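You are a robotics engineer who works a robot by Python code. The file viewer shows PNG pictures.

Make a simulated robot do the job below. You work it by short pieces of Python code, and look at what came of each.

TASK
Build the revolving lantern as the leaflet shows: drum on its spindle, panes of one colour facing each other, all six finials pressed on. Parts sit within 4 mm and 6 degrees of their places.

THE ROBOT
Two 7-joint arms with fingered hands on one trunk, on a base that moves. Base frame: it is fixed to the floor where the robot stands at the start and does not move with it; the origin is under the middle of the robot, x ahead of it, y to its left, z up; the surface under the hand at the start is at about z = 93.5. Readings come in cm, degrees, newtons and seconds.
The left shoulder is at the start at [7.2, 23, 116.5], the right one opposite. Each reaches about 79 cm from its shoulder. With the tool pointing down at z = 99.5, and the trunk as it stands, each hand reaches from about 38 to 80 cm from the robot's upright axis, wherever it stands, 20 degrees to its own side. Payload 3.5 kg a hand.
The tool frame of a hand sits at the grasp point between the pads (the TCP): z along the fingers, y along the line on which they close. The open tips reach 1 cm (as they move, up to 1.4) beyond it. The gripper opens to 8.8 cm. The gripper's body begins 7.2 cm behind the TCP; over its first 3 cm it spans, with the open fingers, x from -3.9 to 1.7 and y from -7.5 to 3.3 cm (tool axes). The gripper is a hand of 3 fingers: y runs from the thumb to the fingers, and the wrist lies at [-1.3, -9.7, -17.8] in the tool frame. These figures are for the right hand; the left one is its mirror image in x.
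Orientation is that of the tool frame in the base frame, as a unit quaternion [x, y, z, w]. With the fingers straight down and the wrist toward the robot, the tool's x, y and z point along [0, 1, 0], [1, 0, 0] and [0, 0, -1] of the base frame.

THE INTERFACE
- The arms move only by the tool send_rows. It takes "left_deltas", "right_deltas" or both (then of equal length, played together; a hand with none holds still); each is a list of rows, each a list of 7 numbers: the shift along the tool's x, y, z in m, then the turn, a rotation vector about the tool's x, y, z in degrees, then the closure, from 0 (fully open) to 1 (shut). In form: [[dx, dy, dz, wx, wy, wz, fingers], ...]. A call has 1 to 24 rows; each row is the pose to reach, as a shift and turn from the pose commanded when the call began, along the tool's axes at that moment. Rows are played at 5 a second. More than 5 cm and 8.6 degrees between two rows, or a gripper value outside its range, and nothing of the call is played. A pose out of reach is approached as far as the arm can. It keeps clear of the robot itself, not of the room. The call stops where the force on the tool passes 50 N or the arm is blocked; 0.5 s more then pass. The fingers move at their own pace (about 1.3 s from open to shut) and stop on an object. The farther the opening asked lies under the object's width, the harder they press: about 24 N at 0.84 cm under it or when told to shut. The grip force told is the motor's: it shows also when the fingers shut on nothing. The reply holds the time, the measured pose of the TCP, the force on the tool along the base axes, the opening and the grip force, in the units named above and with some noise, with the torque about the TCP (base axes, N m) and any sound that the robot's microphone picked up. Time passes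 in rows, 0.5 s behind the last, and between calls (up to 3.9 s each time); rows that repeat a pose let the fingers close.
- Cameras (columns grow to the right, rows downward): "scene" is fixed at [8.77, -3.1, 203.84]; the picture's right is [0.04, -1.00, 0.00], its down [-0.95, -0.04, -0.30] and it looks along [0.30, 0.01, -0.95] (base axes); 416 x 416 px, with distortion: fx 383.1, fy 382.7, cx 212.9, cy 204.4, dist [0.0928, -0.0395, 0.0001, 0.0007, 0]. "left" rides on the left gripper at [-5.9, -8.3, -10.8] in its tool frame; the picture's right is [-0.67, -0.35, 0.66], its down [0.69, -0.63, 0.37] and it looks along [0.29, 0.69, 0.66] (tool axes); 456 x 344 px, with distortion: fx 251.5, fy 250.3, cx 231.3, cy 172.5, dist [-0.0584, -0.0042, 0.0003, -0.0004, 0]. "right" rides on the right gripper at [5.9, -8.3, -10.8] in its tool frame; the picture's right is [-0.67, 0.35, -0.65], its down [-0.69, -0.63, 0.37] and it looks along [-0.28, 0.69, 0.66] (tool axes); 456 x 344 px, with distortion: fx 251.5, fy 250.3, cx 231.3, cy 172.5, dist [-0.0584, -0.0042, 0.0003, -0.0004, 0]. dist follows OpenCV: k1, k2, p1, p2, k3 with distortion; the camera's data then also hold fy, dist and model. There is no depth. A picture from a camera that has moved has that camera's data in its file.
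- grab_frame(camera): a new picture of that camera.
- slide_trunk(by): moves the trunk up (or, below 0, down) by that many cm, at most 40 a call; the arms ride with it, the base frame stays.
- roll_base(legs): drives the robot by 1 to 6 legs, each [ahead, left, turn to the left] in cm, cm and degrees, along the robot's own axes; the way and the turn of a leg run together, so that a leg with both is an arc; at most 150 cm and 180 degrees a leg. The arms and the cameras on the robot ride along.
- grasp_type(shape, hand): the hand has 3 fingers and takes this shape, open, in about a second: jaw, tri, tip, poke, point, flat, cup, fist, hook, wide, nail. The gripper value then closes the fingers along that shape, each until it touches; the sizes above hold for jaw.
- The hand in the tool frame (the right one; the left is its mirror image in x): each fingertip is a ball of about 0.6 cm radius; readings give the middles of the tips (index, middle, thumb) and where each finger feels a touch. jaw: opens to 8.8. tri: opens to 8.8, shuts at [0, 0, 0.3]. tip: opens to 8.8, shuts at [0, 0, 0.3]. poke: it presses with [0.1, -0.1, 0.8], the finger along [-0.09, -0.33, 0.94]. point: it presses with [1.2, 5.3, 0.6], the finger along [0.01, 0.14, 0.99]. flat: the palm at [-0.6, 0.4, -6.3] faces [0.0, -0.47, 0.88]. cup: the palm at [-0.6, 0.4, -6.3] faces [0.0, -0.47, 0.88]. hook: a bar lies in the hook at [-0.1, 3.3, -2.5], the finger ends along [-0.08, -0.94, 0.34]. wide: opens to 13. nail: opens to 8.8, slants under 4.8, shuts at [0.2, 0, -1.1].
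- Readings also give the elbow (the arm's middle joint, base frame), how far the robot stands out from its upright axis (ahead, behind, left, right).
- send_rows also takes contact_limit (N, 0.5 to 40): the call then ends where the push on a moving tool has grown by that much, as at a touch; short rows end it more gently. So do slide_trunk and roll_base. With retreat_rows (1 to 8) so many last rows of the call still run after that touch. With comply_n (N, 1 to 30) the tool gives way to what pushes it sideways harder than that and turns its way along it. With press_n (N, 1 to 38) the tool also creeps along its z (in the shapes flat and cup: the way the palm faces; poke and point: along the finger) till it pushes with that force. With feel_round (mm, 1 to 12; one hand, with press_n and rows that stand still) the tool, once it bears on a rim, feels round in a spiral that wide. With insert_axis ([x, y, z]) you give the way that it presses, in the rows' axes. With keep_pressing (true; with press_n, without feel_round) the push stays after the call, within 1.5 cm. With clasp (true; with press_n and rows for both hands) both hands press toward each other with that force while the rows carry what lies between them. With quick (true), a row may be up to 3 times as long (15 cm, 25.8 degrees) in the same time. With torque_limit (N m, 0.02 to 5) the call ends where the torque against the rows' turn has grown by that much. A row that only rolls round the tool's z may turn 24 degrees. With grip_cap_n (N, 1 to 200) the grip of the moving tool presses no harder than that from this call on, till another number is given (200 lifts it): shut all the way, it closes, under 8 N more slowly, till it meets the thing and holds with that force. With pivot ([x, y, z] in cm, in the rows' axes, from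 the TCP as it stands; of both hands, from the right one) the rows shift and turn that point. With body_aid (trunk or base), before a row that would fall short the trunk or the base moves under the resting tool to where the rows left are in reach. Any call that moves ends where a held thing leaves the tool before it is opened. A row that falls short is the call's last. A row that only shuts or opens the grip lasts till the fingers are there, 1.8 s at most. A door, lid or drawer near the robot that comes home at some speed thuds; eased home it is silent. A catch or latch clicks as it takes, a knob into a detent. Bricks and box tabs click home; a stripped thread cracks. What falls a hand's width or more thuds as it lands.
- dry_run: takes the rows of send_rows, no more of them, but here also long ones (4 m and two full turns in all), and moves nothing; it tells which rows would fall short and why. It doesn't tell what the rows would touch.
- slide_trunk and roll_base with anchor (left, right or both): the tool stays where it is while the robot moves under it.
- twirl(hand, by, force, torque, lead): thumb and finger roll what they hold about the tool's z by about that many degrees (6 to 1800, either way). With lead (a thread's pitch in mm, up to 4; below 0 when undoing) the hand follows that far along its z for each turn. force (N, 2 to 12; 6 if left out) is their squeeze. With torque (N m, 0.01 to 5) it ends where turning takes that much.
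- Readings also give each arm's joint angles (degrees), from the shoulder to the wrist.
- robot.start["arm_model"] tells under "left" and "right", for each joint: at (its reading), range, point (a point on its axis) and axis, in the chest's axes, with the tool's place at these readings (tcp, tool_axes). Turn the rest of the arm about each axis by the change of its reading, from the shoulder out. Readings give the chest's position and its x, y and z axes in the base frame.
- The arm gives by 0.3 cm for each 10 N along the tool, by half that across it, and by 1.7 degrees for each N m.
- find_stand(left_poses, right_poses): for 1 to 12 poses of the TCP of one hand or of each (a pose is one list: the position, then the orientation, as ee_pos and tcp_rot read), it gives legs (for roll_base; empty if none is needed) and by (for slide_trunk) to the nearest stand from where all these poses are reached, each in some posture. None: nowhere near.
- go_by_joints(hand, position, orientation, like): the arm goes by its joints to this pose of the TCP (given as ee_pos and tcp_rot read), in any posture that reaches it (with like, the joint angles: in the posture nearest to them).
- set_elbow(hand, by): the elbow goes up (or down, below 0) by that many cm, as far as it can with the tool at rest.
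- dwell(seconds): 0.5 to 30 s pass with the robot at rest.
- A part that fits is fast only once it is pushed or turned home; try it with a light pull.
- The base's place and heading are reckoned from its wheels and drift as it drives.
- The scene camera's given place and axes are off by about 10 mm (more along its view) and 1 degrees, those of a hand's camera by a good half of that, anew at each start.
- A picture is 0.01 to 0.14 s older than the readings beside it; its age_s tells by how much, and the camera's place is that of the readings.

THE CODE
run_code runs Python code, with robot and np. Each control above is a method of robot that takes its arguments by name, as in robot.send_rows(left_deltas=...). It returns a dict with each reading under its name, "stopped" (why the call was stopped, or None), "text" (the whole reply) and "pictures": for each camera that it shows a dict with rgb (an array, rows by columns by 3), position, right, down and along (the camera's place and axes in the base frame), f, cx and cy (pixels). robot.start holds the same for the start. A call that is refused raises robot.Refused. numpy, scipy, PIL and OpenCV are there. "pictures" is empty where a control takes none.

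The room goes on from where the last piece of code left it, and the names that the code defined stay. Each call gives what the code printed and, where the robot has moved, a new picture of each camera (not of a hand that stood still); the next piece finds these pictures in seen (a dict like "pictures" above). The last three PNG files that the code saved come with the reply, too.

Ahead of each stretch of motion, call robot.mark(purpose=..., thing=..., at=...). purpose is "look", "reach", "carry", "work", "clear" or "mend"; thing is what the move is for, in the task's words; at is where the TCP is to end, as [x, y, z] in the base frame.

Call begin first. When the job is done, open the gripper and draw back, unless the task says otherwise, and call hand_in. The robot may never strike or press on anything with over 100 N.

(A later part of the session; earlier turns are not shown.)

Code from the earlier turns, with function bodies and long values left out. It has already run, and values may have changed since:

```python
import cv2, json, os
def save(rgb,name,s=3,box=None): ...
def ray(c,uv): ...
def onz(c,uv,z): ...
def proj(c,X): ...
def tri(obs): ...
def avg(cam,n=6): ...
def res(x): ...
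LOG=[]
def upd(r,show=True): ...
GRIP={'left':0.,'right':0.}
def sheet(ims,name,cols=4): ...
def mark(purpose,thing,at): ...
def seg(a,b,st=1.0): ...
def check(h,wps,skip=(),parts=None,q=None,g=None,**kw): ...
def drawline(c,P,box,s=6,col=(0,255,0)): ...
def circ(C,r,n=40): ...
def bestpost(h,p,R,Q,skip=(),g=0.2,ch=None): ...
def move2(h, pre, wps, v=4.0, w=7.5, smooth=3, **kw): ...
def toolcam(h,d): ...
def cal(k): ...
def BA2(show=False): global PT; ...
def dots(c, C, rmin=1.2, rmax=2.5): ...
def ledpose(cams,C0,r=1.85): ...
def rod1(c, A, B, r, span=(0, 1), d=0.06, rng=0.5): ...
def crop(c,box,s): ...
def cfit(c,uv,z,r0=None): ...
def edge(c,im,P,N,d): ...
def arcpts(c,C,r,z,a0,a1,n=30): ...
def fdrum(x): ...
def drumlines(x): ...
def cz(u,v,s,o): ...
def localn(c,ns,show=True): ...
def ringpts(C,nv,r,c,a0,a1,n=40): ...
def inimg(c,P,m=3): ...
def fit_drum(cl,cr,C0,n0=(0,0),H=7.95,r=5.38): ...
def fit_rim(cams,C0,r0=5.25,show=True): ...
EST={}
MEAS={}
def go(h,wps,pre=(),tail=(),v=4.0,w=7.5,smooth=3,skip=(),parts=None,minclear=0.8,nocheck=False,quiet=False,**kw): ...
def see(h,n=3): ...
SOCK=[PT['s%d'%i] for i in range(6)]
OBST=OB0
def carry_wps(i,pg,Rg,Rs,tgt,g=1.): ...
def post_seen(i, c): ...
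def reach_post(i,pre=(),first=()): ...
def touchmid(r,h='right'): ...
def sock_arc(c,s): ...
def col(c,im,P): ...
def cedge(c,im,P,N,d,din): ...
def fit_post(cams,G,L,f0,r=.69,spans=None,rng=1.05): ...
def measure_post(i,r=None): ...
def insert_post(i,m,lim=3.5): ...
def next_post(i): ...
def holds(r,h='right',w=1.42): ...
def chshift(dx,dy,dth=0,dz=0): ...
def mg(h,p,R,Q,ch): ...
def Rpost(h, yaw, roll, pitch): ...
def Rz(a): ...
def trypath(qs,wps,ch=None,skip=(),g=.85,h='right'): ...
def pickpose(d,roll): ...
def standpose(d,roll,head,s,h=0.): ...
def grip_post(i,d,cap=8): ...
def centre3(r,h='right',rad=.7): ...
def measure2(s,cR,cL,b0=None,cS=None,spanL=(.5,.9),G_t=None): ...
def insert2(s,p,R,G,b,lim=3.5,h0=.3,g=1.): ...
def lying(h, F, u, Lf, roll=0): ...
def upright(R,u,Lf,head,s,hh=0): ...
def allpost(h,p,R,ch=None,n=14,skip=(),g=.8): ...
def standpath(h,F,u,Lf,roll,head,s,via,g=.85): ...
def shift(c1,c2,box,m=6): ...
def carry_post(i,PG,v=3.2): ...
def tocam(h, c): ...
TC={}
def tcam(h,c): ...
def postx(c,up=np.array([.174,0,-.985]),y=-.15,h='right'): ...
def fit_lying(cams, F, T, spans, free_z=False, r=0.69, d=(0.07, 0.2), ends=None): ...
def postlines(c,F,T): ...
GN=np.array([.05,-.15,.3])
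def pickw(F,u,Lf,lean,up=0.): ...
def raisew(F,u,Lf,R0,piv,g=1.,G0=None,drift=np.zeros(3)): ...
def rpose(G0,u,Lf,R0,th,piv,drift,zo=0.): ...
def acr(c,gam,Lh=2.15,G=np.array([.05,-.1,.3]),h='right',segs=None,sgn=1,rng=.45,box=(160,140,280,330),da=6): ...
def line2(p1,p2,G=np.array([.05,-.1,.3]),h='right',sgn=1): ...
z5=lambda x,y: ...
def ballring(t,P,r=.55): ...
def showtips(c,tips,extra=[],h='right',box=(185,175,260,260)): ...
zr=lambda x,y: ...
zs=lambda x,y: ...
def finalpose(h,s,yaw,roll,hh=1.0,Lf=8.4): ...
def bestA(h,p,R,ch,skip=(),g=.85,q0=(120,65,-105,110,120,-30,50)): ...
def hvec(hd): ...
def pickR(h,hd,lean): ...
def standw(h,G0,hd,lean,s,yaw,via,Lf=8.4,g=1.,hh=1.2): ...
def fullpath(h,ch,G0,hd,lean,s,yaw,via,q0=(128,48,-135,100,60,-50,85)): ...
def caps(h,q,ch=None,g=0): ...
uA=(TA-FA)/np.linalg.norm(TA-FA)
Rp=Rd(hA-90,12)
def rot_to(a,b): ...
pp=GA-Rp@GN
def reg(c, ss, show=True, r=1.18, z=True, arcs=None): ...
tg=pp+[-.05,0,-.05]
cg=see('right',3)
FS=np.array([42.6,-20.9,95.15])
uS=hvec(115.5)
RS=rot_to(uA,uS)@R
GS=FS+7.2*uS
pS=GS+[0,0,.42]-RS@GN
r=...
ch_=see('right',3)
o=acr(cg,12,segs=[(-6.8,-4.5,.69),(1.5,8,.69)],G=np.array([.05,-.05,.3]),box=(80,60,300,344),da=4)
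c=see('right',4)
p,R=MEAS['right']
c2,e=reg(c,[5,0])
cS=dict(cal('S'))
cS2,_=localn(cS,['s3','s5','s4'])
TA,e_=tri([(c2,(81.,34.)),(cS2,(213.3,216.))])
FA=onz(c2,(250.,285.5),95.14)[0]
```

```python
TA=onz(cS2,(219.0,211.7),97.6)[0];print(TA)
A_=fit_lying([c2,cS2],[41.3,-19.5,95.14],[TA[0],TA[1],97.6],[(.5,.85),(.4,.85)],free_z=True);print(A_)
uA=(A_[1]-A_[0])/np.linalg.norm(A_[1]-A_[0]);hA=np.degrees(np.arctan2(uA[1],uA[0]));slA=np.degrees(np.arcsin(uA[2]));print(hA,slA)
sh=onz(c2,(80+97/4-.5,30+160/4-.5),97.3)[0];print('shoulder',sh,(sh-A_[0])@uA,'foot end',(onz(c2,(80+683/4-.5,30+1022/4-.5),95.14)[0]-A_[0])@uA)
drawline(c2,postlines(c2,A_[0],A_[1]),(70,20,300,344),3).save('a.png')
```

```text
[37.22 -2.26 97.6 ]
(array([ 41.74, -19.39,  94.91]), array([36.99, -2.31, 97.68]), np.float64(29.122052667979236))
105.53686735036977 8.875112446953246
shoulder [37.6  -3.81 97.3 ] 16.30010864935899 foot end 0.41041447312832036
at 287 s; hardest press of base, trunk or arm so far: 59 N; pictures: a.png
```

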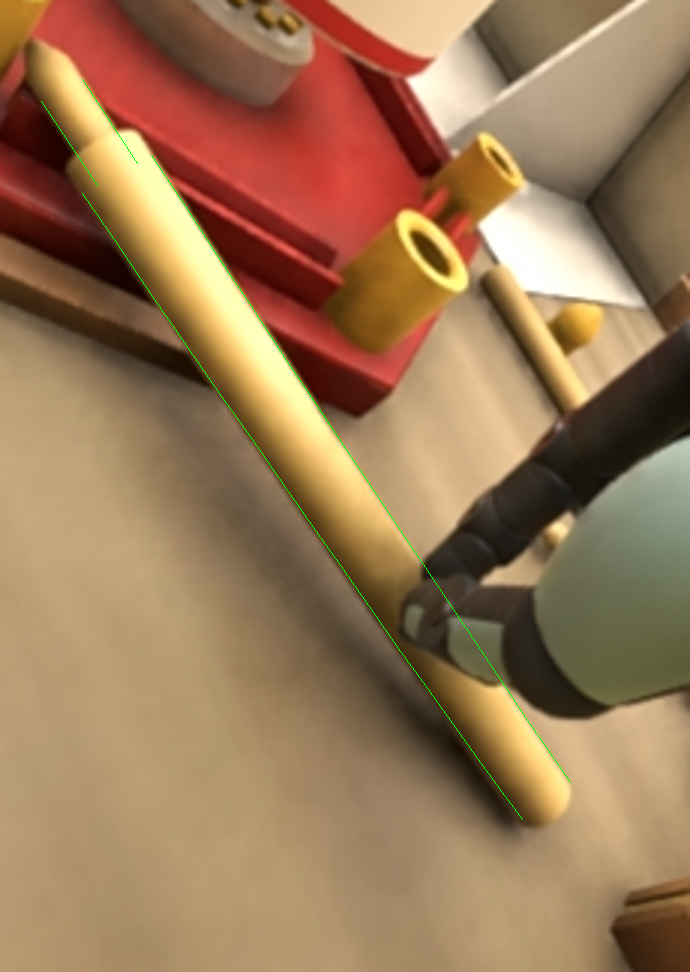

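```python
FA=np.array([41.45,-19.2,95.14]);hA=105.;slA=8.3;uA=hvec(hA)*np.cos(np.radians(slA))+[0,0,np.sin(np.radians(slA))]
LEAN=46;Rp=pickR('right',hA,LEAN-slA);GA=FA+8.3*uA;pp=GA-Rp@GN;upA=np.cross(uA,np.cross([0,0,1.],uA));upA/=np.linalg.norm(upA)
p,R=EST['right'];mark('mend','post',pp)
w=[(p+[0,.2,1.2],R,.9),(pp+upA*2.2,Rp,.68,1.2)]
check('right',w+[(pp,Rp,.7)],w=6)
r=go('right',w,w=6,minclear=.3);print(r['right_joint angles'],r['right_fingertips'])
c=see('right',4);p,R=MEAS['right'];c2,e=reg(c,[5,4,0])
n,x,s_=rod1(c2,FA+uA*15.5,FA+uA*9,.69,rng=.4);print(n,x,s_,'true',p-e,'aim',pp+upA*2.2)
drawline(c2,postlines(c2,FA,FA+uA*18.05)+[circ(SOCK[5],1.18),circ(SOCK[4],1.18)],(120,20,320,344),4).save('a.png')
```

```text
check right rows 10 ikerr 0.01 margin 25 dq 8 clear (np.float64(-0.7), 'fing', 's5') q [ 117.   53. -113.  114.   77.  -89.   96.] elbow [ 18. -27. 127.]
plan 9 rows, clear (np.float64(0.9), 'wrist', 'R1') margin 25 dq 9
 t 289.5 stop: - | at [ 39.46 -11.27  98.64] err [-0.05  0.13 -0.15] F [-0.7, -0.2, -0.5] open 2.76 gf 0.1 touch None
[119.3, 55.2, -112.6, 115.1, 80.1, -89.3, 93.2] [[0.03, 2.06, 0.25], [-0.82, -0.31, -4.01], [-0.11, -2.12, 0.21]]
  reg [-0.14  0.29 -0.16] 31.3
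[0.61 0.05 0.79] [0.06 0.02] 14.950129793665763 true [ 39.6  -11.56  98.79] aim [ 39.51 -11.4   98.78]
at 289 s; hardest press of base, trunk or arm so far: 59 N; pictures: scene, right, a.png
```

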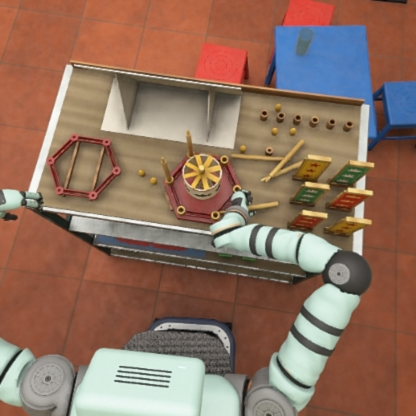

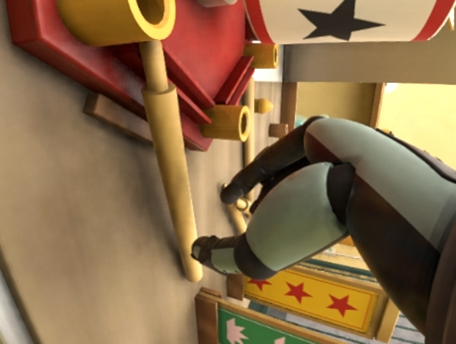

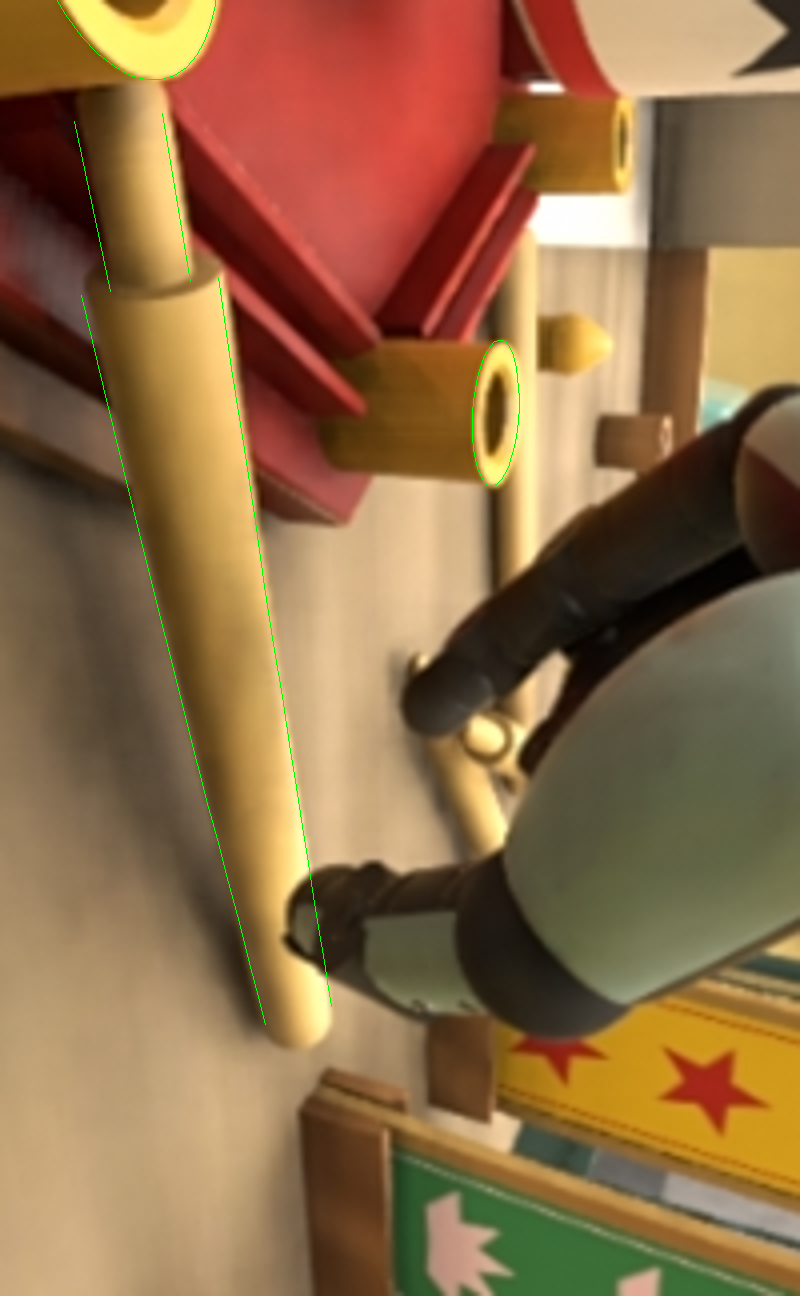

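```python
t=TC['right']
def onx(uv,x): v=ray(t,uv)[0];return t['position']+v*(x-t['position'][0])/v[0]
J=[onx(uv,x) for uv,x in (((228.5,194.),.05),((245,180),.15),((267,157),.3),((312,128),.6))];print(np.array(J))
rim=circ(SOCK[5],1.18)
for a,b,r_ in ((J[0],J[1],.7),(J[1],J[2],.85),(J[2],J[3],1.1)):
    P=np.array([pp+Rp@(a+(b-a)*k) for k in np.linspace(0,1,10)]);print(np.linalg.norm(P[:,None]-rim[None],axis=2).min()-r_)
```

```text
[[ 0.05  2.18  0.38]
 [ 0.15  2.73 -1.03]
 [ 0.3   3.91 -2.61]
 [ 0.6   3.74 -6.08]]
2.0025676395697554
-0.10333458461604161
-0.5187900150346711
at 289 s; hardest press of base, trunk or arm so far: 59 N; pictures: none, as the robot has not moved
```

```python
EST['right']=(p-e,R);G=FA+6.8*uA+n*.03-upA*.12;tg=G-Rp@GN
r=go('right',[(tg+upA*1.2,Rp,.72,.9),(tg,Rp,.74,.5)],smooth=2,nocheck=True,tail=(.86,1.,1.,1.),grip_cap_n=7)
print(r['right_fingertips'],r.get('right_mean force'));cg=see('right',3)
o=acr(cg,LEAN,segs=[(-6.3,-4.5,.69),(1.5,8,.69)],G=np.array([.05,-.05,.3]),box=(150,40,290,320),da=4);print(o[:3]);o[3].save('a.png')
```

```text
t 292.6 stop: - | at [ 39.69 -12.26  96.36] err [-0.14  0.24  0.06] F [0.4, -0.2, -1.1] open 1.3 gf 6.6 touch [[-0.04, 0.58, 0.36], None, [0.1, -0.73, 0.3]]
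[[0.06, 0.97, 0.2], [-0.67, -0.3, -4.59], [-0.01, -1.2, 0.19]] [-0.04, 0.24, 0.07]
(np.float64(-0.017), np.float64(46.0), np.float64(10.8))
at 293 s; hardest press of base, trunk or arm so far: 59 N; pictures: scene, right, a.png
```

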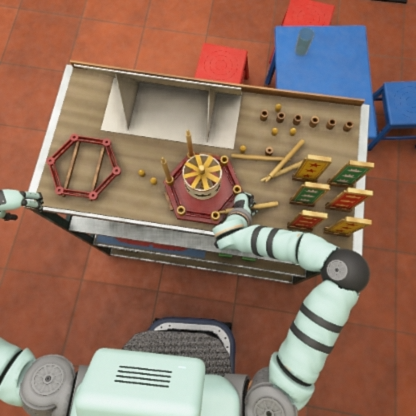

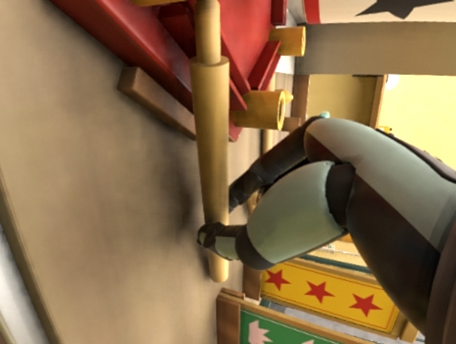

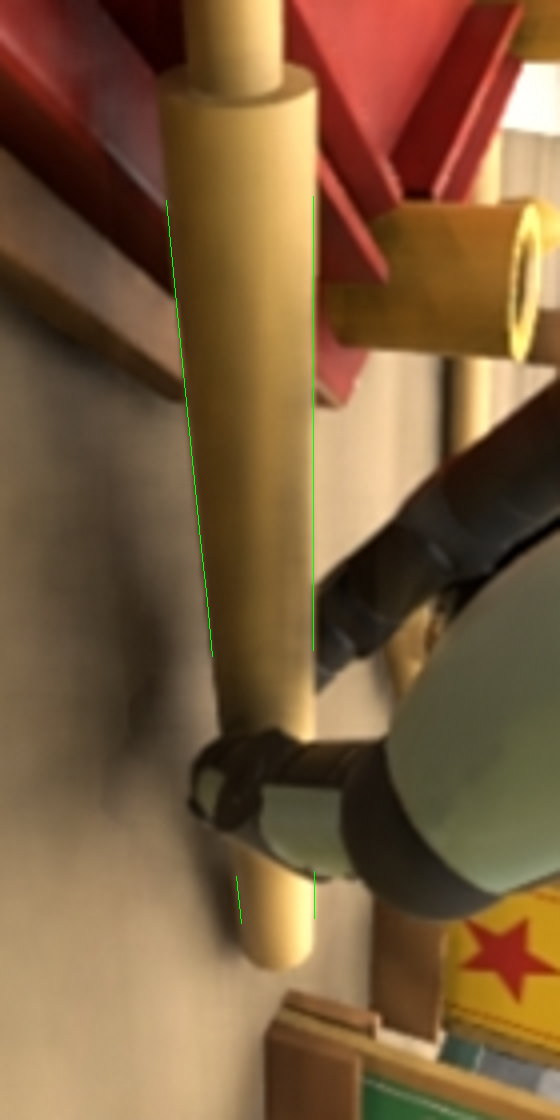

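```python
p,R=EST['right'];FS=np.array([42.6,-21.0,95.15]);hS=118.;uS=hvec(hS)
R1=Rz(hS-hA)@R;GS=FS+6.8*uS;G=p+R@GN;p1=np.r_[GS[:2],G[2]+.4]-R1@GN
mark('mend','post',p1-[0,0,1.3])
r=go('right',[(p+[0,0,.4],R,1.,.3),(p1,R1,1.,.6)],w=2.,smooth=2,skip=('s5',),minclear=.3)
print(r['right_fingertips']);ch_=see('right',3)
o2=acr(ch_,LEAN,segs=[(-6.3,-4.5,.69),(1.5,8,.69)],G=np.array([.05,-.05,.3]),box=(150,40,290,320),da=7);print(o2[:3]);sheet([o[3],o2[3]],'a.png')
```

```text
plan 9 rows, clear (np.float64(1.8), 'fing', 'base') margin 24 dq 2
 t 294.9 stop: - | at [ 39.35 -14.67  96.79] err [-0.12  0.13  0.07] F [0.1, 0.0, 0.2] open 1.33 gf 2.6 touch [[0.02, 0.66, 0.4], None, [0.13, -0.68, 0.26]]
[[0.06, 0.97, 0.2], [-0.64, -0.21, -4.88], [-0.01, -1.2, 0.19]]
(np.float64(-0.134), np.float64(40.2), np.float64(8.9))
at 295 s; hardest press of base, trunk or arm so far: 59 N; pictures: scene, right, a.png
```

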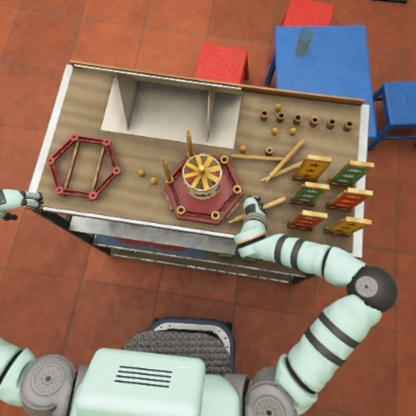

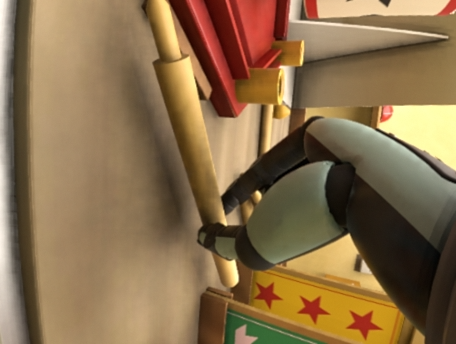

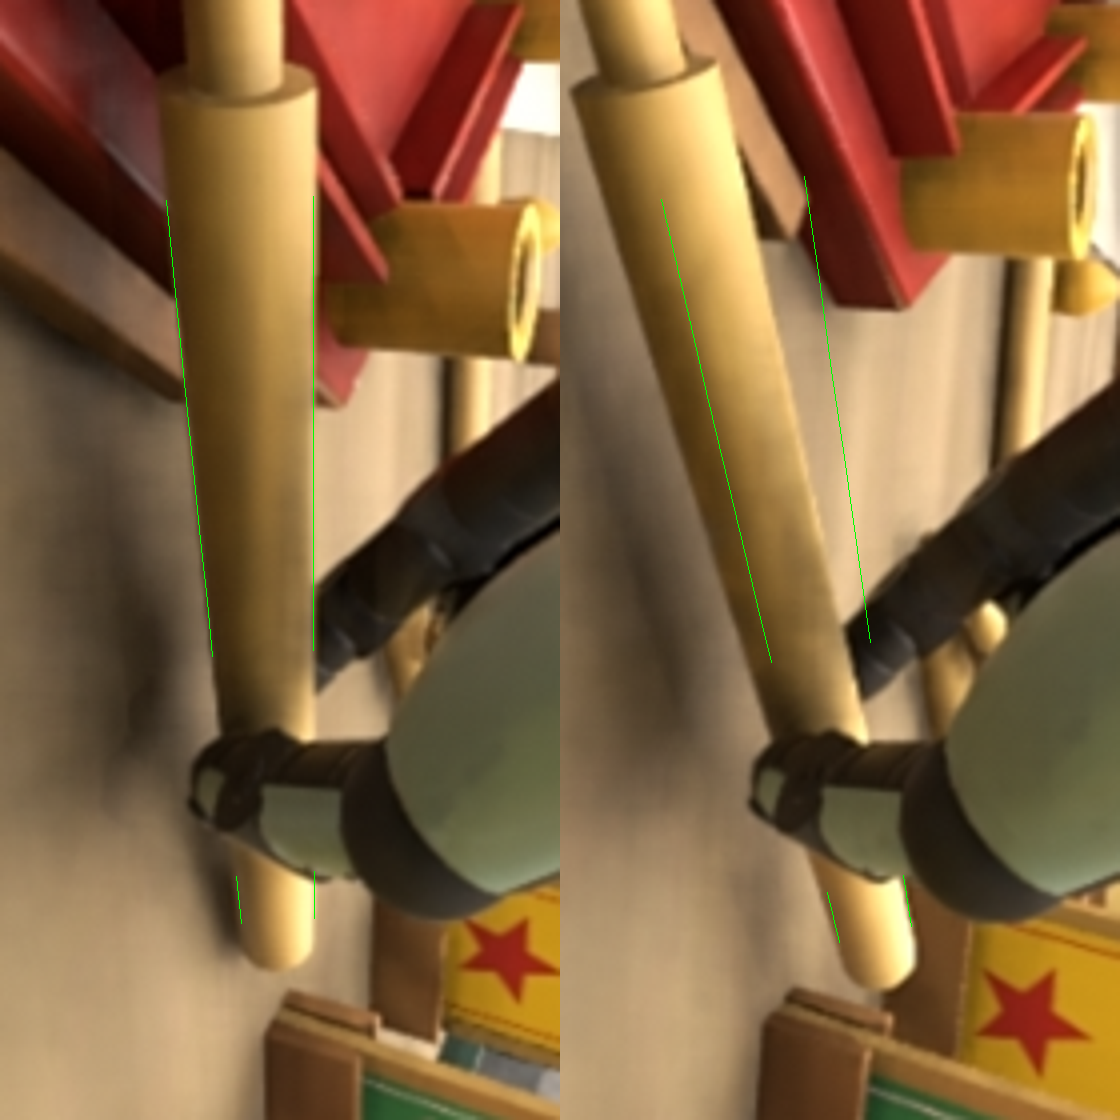

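```python
o2=acr(ch_,35,segs=[(-6.3,-4.5,.69),(1.5,8,.69)],G=np.array([.05,-.05,.3]),box=(140,20,290,320),da=5);print(o2[:3]);o2[3].save('a.png')
cS=dict(cal('S'));cS['rgb']=avg('scene',4)['rgb'];save(cS['rgb'],'b.png',10,(200,180,290,235))
print(LOG[-1]['text'][-700:])
```

```text
(np.float64(0.207), np.float64(37.7), np.float64(11.2))
02, 0.02, 0.01]
right_opening: 1.33
right_grip_force: 2.6
right_shape: tip
right_fingertips: [[0.06, 0.97, 0.2], [-0.64, -0.21, -4.88], [-0.01, -1.2, 0.19]]
right_touch: [[0.02, 0.66, 0.4], -, [0.13, -0.68, 0.26]]
right_joint angles: [113.9, 65.8, -113.1, 121.0, 62.8, -76.8, 80.0]
right_elbow: [14.71, -32.66, 126.19]
right joints allow a turn about the tool's z of: [60.0, -290.0]
trunk travel left (down, up): [-21.5, 23.9]
robot x, y, heading: [-15.33, 8.14, -0.4]
stands out: [57.1, 25.9, 57.2, 48.2]
chest position: [-13.35, 8.33, 113.96]
chest axes: [[0.9882, -0.0035, -0.1534], [0.0035, 1.0, -0.0007], [0.1534, 0.0002, 0.9882]]
hardest press of base, trunk or arm so far: 59 N
stops so far: 1
at 295 s; hardest press of base, trunk or arm so far: 59 N; pictures: a.png, b.png
```

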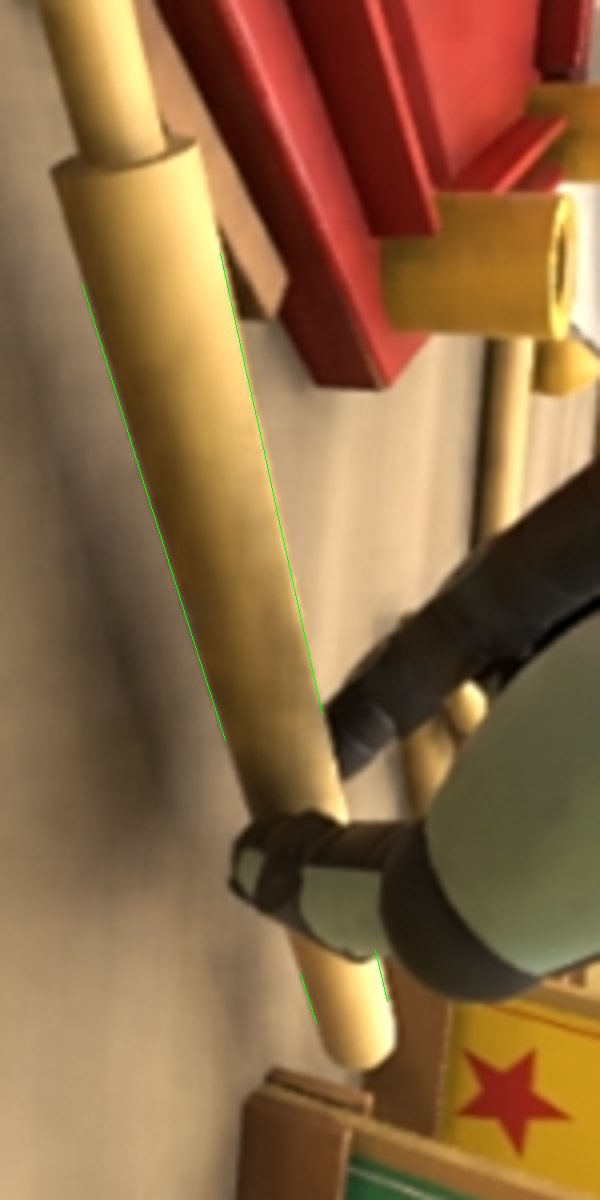

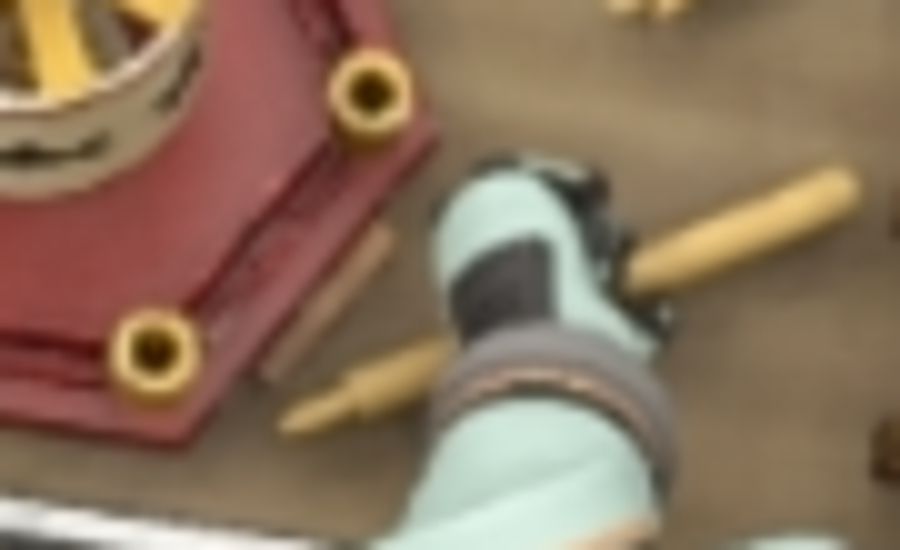

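```python
r=upd(robot.dwell(seconds=1.5));print(r['stopped'],r.get('right_mean force'),r['right_force'],r['right_grip_force'],r['right_opening'],r['right_fingertips'],r.get('right_touch'))
ci=see('right',3);o3=acr(ci,36,segs=[(-6.3,-4.5,.69),(1.5,8,.69)],G=np.array([.05,-.05,.3]),box=(140,20,290,320),da=8);print(o3[:3]);sheet([o2[3],o3[3]],'a.png')
```

```text
None [0.0, 0.07, -0.14] [0.2, 0.0, -0.6] 3.2 0.85 [[0.16, 0.94, 0.36], [-0.79, -0.31, -4.58], [0.1, -1.21, 0.2]] [[0.09, 0.59, 0.37], None, [0.1, -0.84, 0.29]]
(np.float64(0.29), np.float64(36.8), np.float64(9.8))
at 296 s; hardest press of base, trunk or arm so far: 59 N; pictures: scene, right, a.png
```

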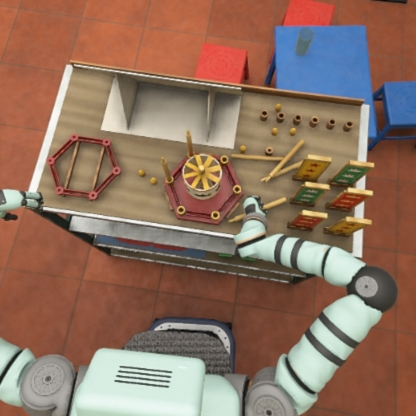

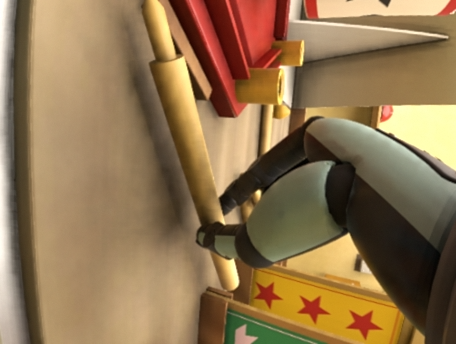

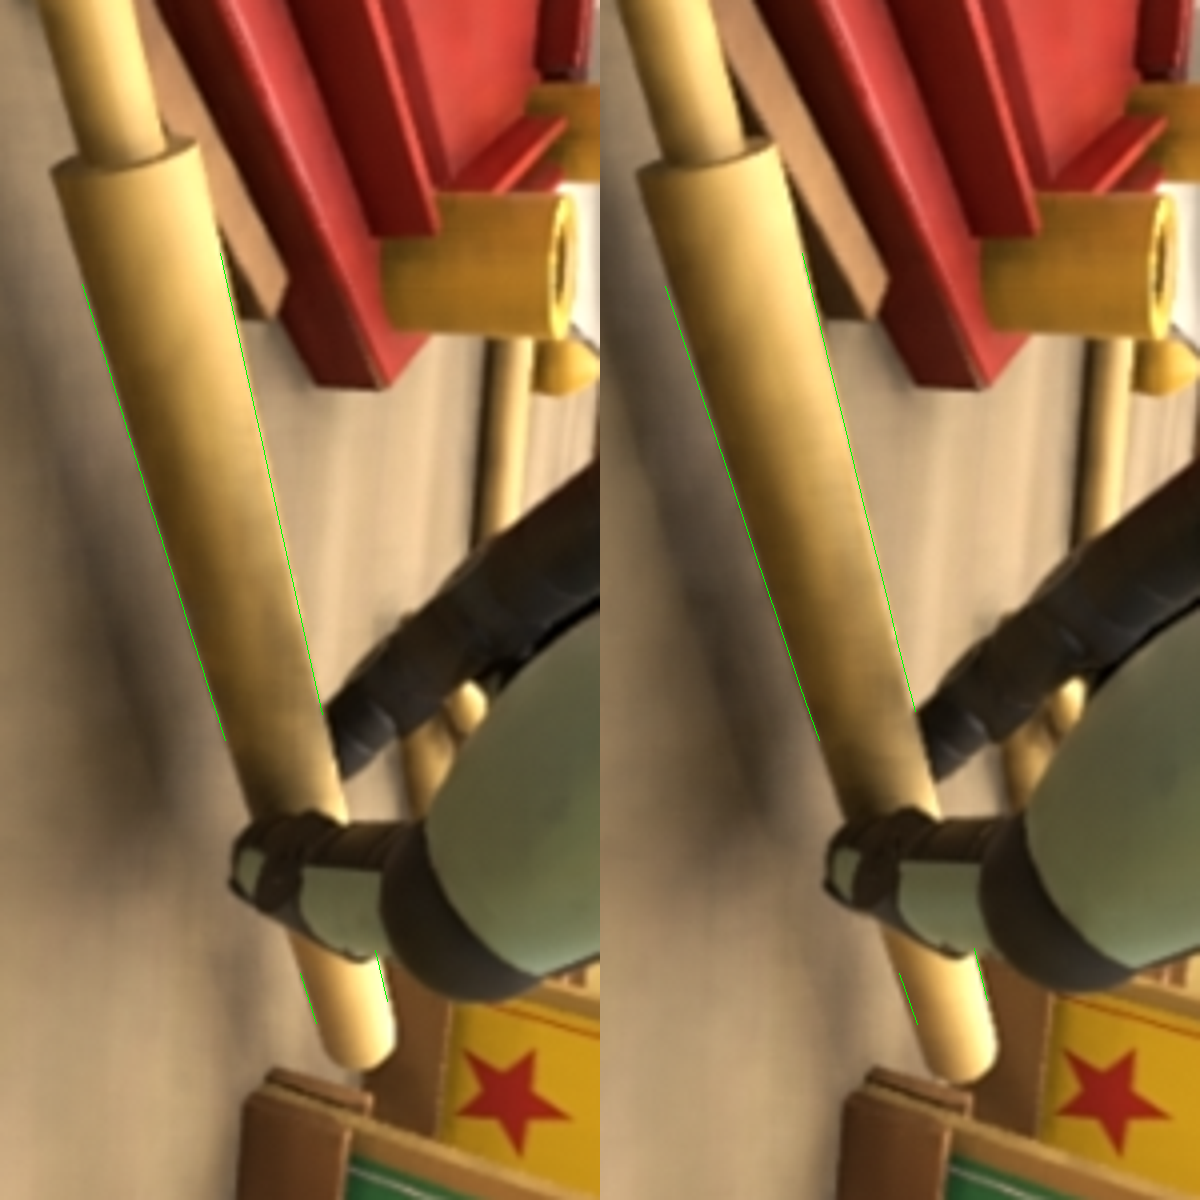

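```python
p,R=EST['right'];mark('mend','post',p-[0,0,1.3])
r=go('right',[(p-[0,0,1.0],R,1.,.35),(p-[0,0,1.8],R,1.,.15)],smooth=1,nocheck=True,contact_limit=1.5)
p,R=EST['right'];G=p+R@GN;print(G)
LEAN=48;R2=pickR('right',hS,LEAN);G2=G+uS*1.5+[0,0,.45]
r=go('right',[(G2-R2@GN,R2,.7,.7)],pre=(.7,),w=4,smooth=2,minclear=-.3);print(r['right_fingertips'])
c=see('right',4);p,R=MEAS['right'];cS=dict(cal('S'));cS['rgb']=avg('scene',4)['rgb'];cS2,_=localn(cS,['s3','s5','s4']);c2,e=reg(c,[5,0])
drawline(c2,postlines(c2,FS,FS+uS*18.05),(130,0,290,320),4).save('a.png');drawline(cS2,postlines(cS2,FS,FS+uS*18.05),(200,180,295,235),10).save('b.png')
```

```text
t 298.0 stop: stopped in row 6 (right hand): the force on the tool changed by as much as  | at [ 39.29 -14.67  95.51] err [-0.14  0.08  0.57] F [-0.1, -0.3, 1.8] open 0.86 gf 3.3 touch [[0.06, 0.56, 0.3], None, [0.07, -0.82, 0.26]]
[ 39.27 -14.92  95.22]
plan 5 rows, clear (np.float64(1.3), 'fing', 's5') margin 22 dq 5
 t 300.4 stop: - | at [ 38.71 -13.43  95.98] err [ 0.1  -0.07  0.07] F [0.7, -0.2, 0.6] open 2.73 gf 0.0 touch None
[[-0.06, 1.96, 0.31], [-0.62, -0.27, -4.05], [-0.03, -2.04, 0.34]]
  shifts [[-0.02, 0.03], [-0.04, 0.03], [-0.04, 0.07]]
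  reg [ 0.11  0.37 -0.03] 3.3
at 300 s; hardest press of base, trunk or arm so far: 59 N; pictures: scene, right, a.png, b.png
```

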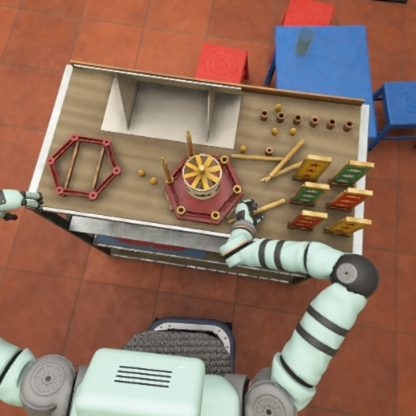

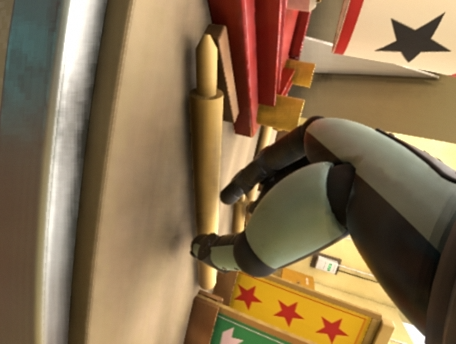

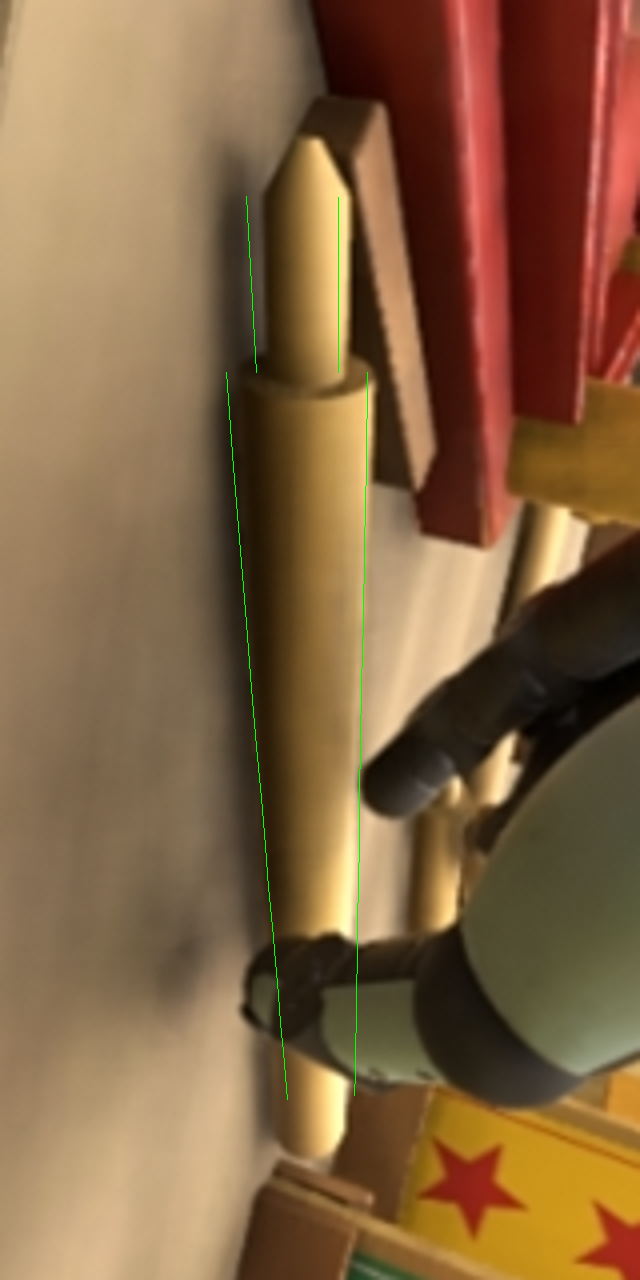

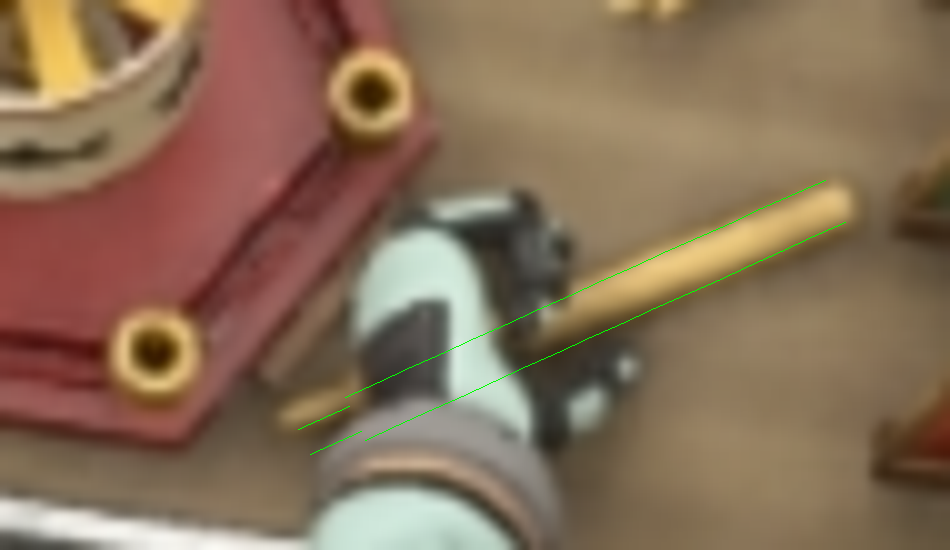

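```python
import inspect, time
c=see('right',4);cs=avg('scene',4)
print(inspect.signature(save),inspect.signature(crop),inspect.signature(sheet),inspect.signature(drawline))
from PIL import Image
Image.fromarray(cv2.resize(c['rgb'],None,fx=3,fy=3,interpolation=cv2.INTER_CUBIC)).save('r.png')
Image.fromarray(cv2.resize(cs['rgb'],None,fx=3,fy=3,interpolation=cv2.INTER_CUBIC)).save('s.png')
print(EST['right'],MEAS['right'],GRIP,list(OBST))
print(FS,uS,hS)
```

```text
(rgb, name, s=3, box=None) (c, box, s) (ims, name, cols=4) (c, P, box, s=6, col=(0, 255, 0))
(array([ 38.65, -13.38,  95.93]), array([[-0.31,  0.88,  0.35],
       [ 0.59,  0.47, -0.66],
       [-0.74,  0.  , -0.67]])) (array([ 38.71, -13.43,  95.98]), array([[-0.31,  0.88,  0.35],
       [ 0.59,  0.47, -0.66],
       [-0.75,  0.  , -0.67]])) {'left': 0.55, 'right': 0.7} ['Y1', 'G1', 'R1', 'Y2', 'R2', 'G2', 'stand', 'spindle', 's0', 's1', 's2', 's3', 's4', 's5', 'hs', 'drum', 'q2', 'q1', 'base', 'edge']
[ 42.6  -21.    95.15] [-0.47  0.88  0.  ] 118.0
at 300 s; hardest press of base, trunk or arm so far: 59 N; pictures: r.png, s.png
```

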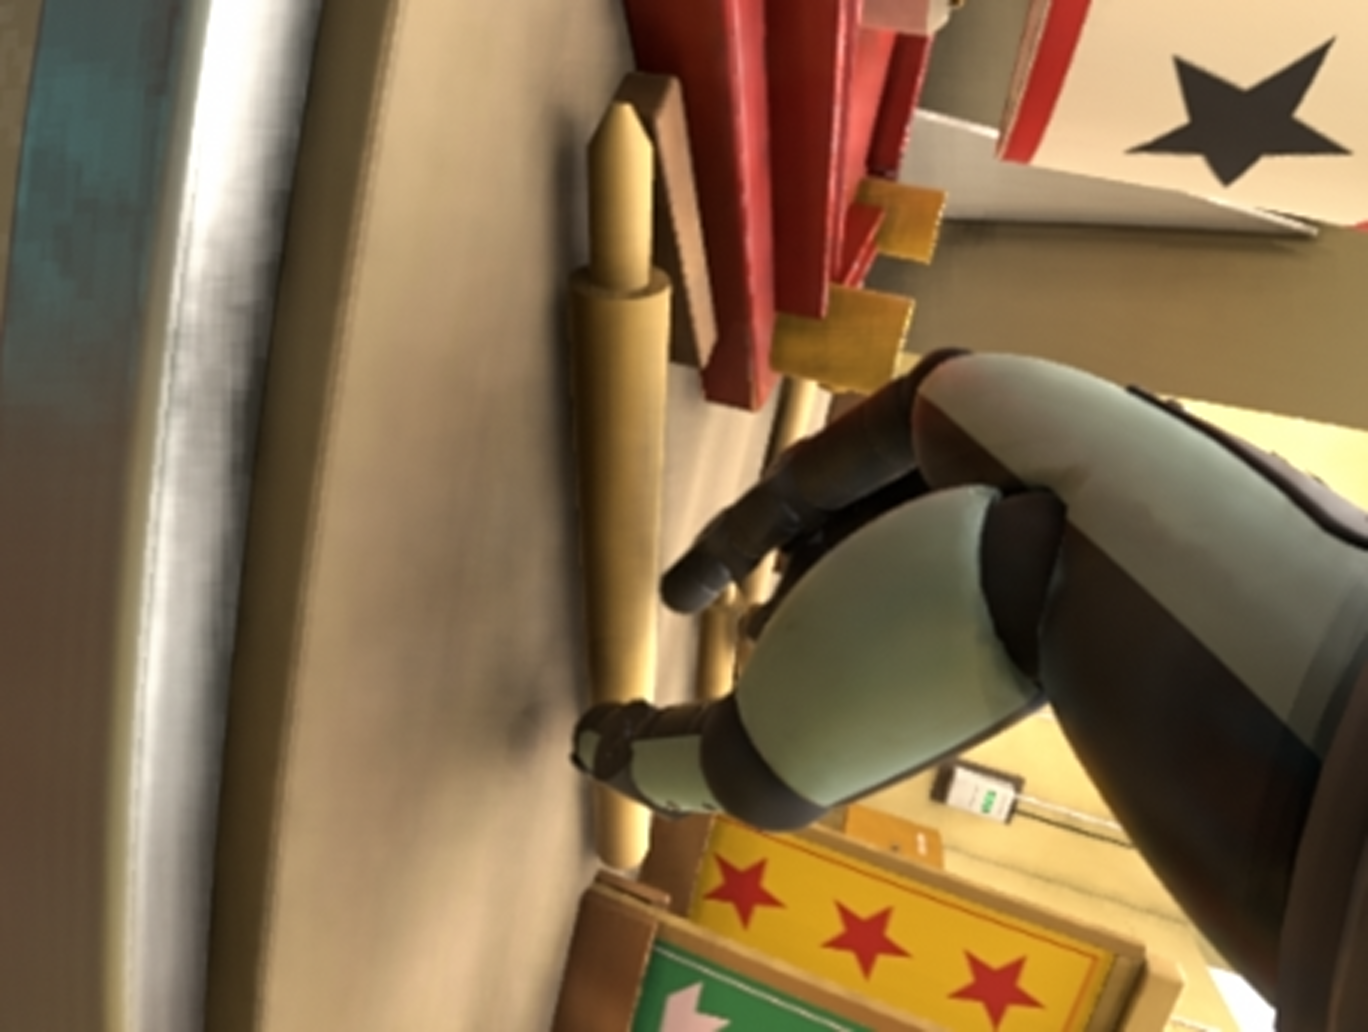

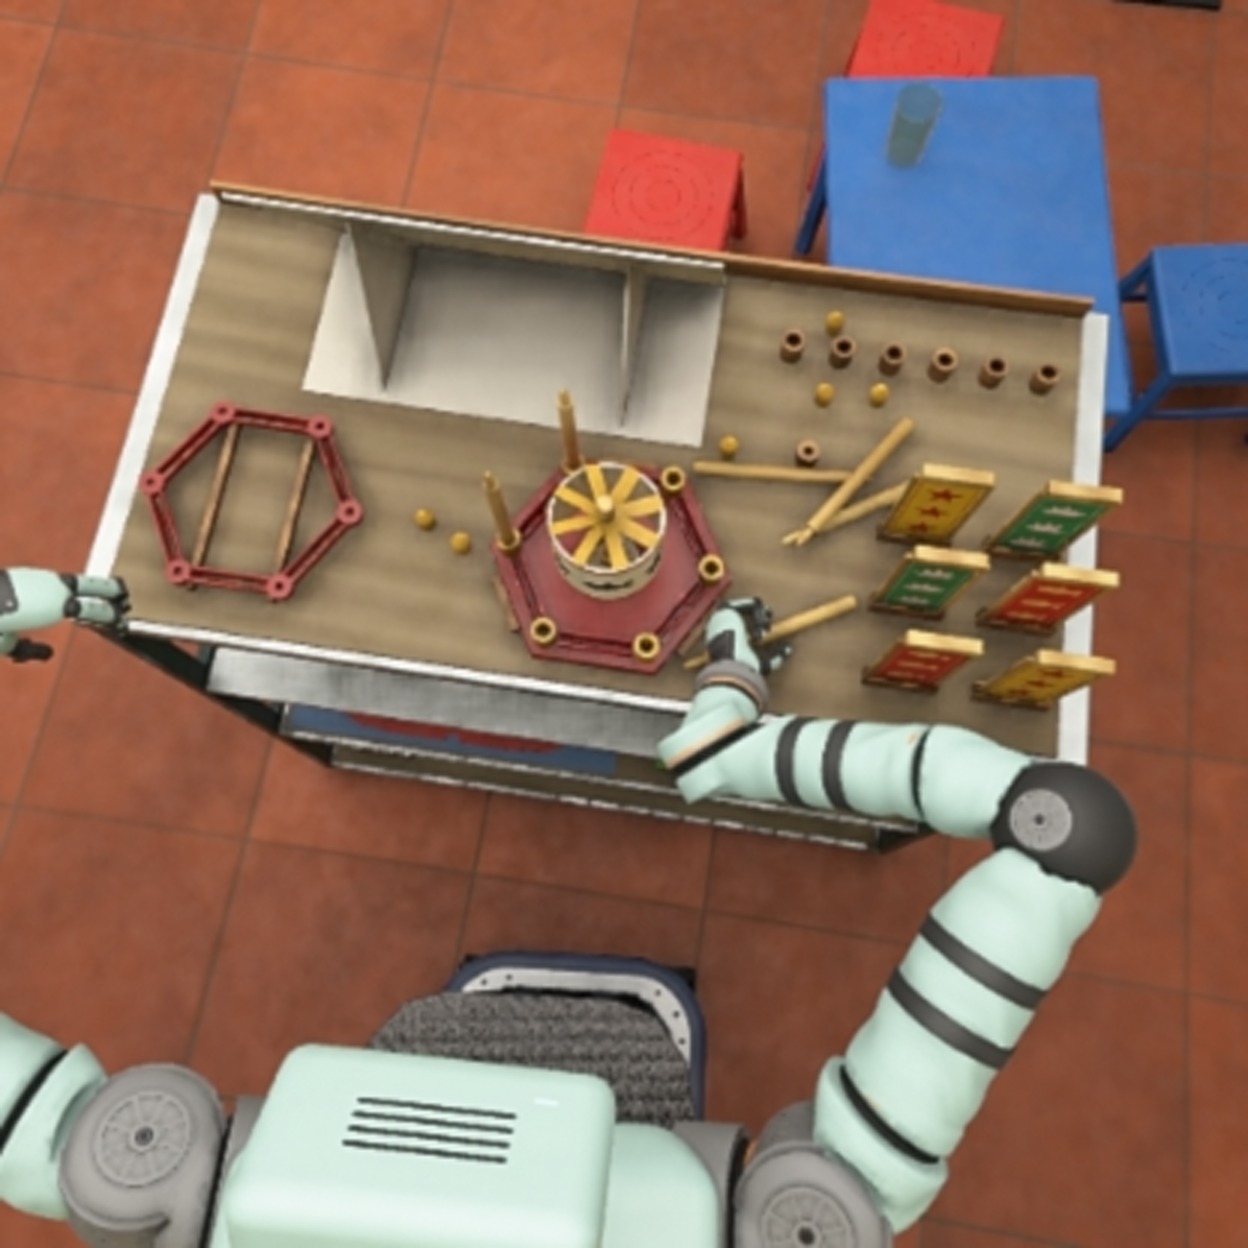

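```python
r=robot.grab_frame(camera='right');print(r['text'][:1200])
c=see('right',6);p,R=MEAS['right'];print(p,p+R@GN)
# ends in the picture: tip, shoulder, foot (3x picture coords)
uv=np.array([[621,103],[621,283],[622,866]])/3-1/3
print(onz(c,uv,95.15+0.15))
F0=onz(c,uv[2:],95.3)[0];T0=onz(c,uv[:1],95.3)[0]
F,T,s=fit_lying([c],F0,T0,[(.45,.85)],d=(.07,));print(F,T,s,np.linalg.norm(T-F))
u=(T-F)/np.linalg.norm(T-F);G=p+R@GN;print('along from tip',(T-G)@u,'side',np.cross(u,G-F)[2])
sheet([drawline(c,postlines(c,T-u*18.05,T)+[seg(G-[0,0,.8],G)],(150,20,280,320),4)],'a.png',1)
```

```text
taken
[ 38.71 -13.43  95.98] [ 38.67 -13.66  95.74]
[[ 34.26  -4.83  95.3 ]
 [ 35.17  -6.75  95.3 ]
 [ 41.98 -21.46  95.3 ]]
[ 41.3  -21.77  95.3 ] [33.87 -5.01 95.3 ] 10.695354641246437 18.338277778950356
along from tip 9.855578550823623 side -0.8801505728600656
at 300 s; hardest press of base, trunk or arm so far: 59 N; pictures: a.png
```

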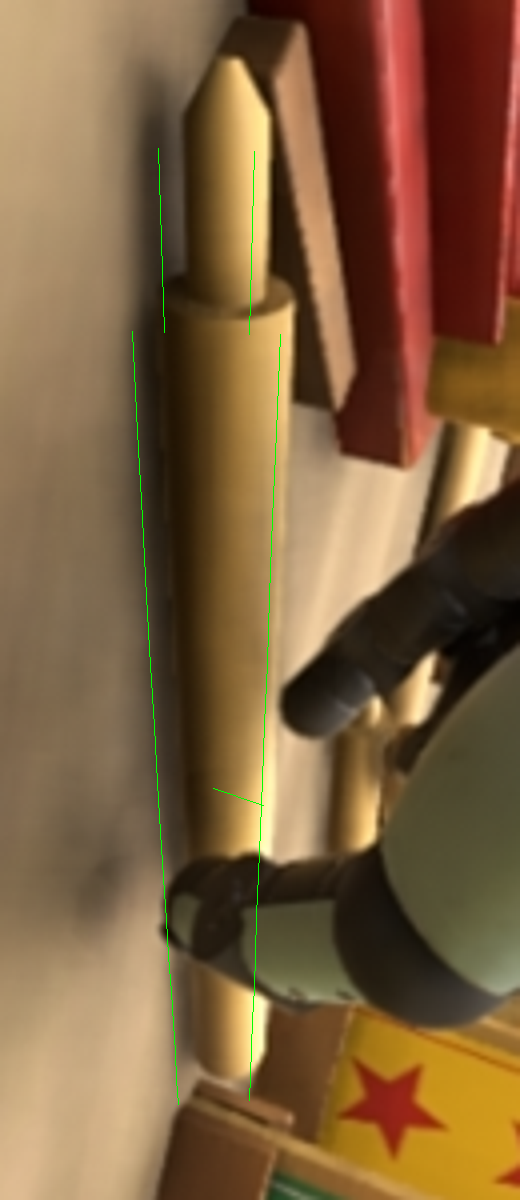

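```python
from scipy.optimize import least_squares
uv=np.array([[230,55],[229,296],[227,1066]])/4+[150,20]-.375
def res(x):
    u=hvec(x[3]);T=x[:3];return (proj(c,[T,T-u*2.3,T-u*18.05])-uv).ravel()
s=least_squares(res,[34.5,-4.9,95.1,117]);print(s.x,s.fun.round(1))
u=hvec(s.x[3]);T=s.x[:3];F=T-u*18.05;print(F,'from tip',(T-G)@u,'side',np.cross(u,G-F)[2],'dz',G[2]-T[2])
sheet([drawline(c,postlines(c,F,T)+[seg(G-[0,0,.8],G)],(150,20,280,320),4)],'a.png',1)
```

```text
[ 34.71  -4.67  95.12 113.58] [ 0.5 -0.8 -0.1  1.2 -1.1 -0.6]
[ 41.93 -21.22  95.12] from tip 9.821618425411144 side -0.029314092271408576 dz 0.6142188617389763
at 300 s; hardest press of base, trunk or arm so far: 59 N; pictures: a.png
```

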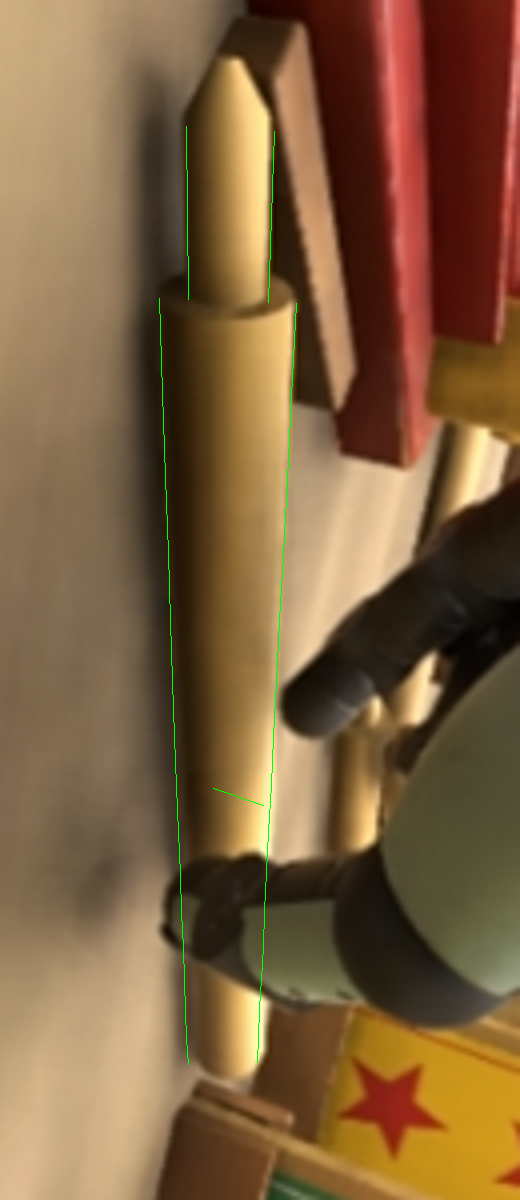

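```python
p,R=EST['right'];R0=R.copy()
mark('reach','post',p-[0,0,.5])
r=go('right',[(p-[0,0,1.3],R,.68)],v=.2,smooth=1,nocheck=True,contact_limit=1.5)
pt=MEAS['right'][0].copy();print(pt,r['right_fingertips'])
c=see('right',3);print(MEAS['right'][0])
sheet([crop(c,(150,20,280,320),3)],'a.png',1)
```

```text
t 302.1 stop: stopped in row 6 (right hand): the force on the tool changed by as much as  | at [ 38.65 -13.44  95.25] err [ 0.   -0.06  0.62] F [0.0, -0.4, 0.4] open 2.95 gf 0.0 touch None
[ 38.65 -13.44  95.25] [[-0.03, 1.94, 0.35], [-0.62, -0.27, -4.05], [-0.04, -2.13, 0.34]]
[ 38.65 -13.44  95.25]
at 302 s; hardest press of base, trunk or arm so far: 59 N; pictures: scene, right, a.png
```

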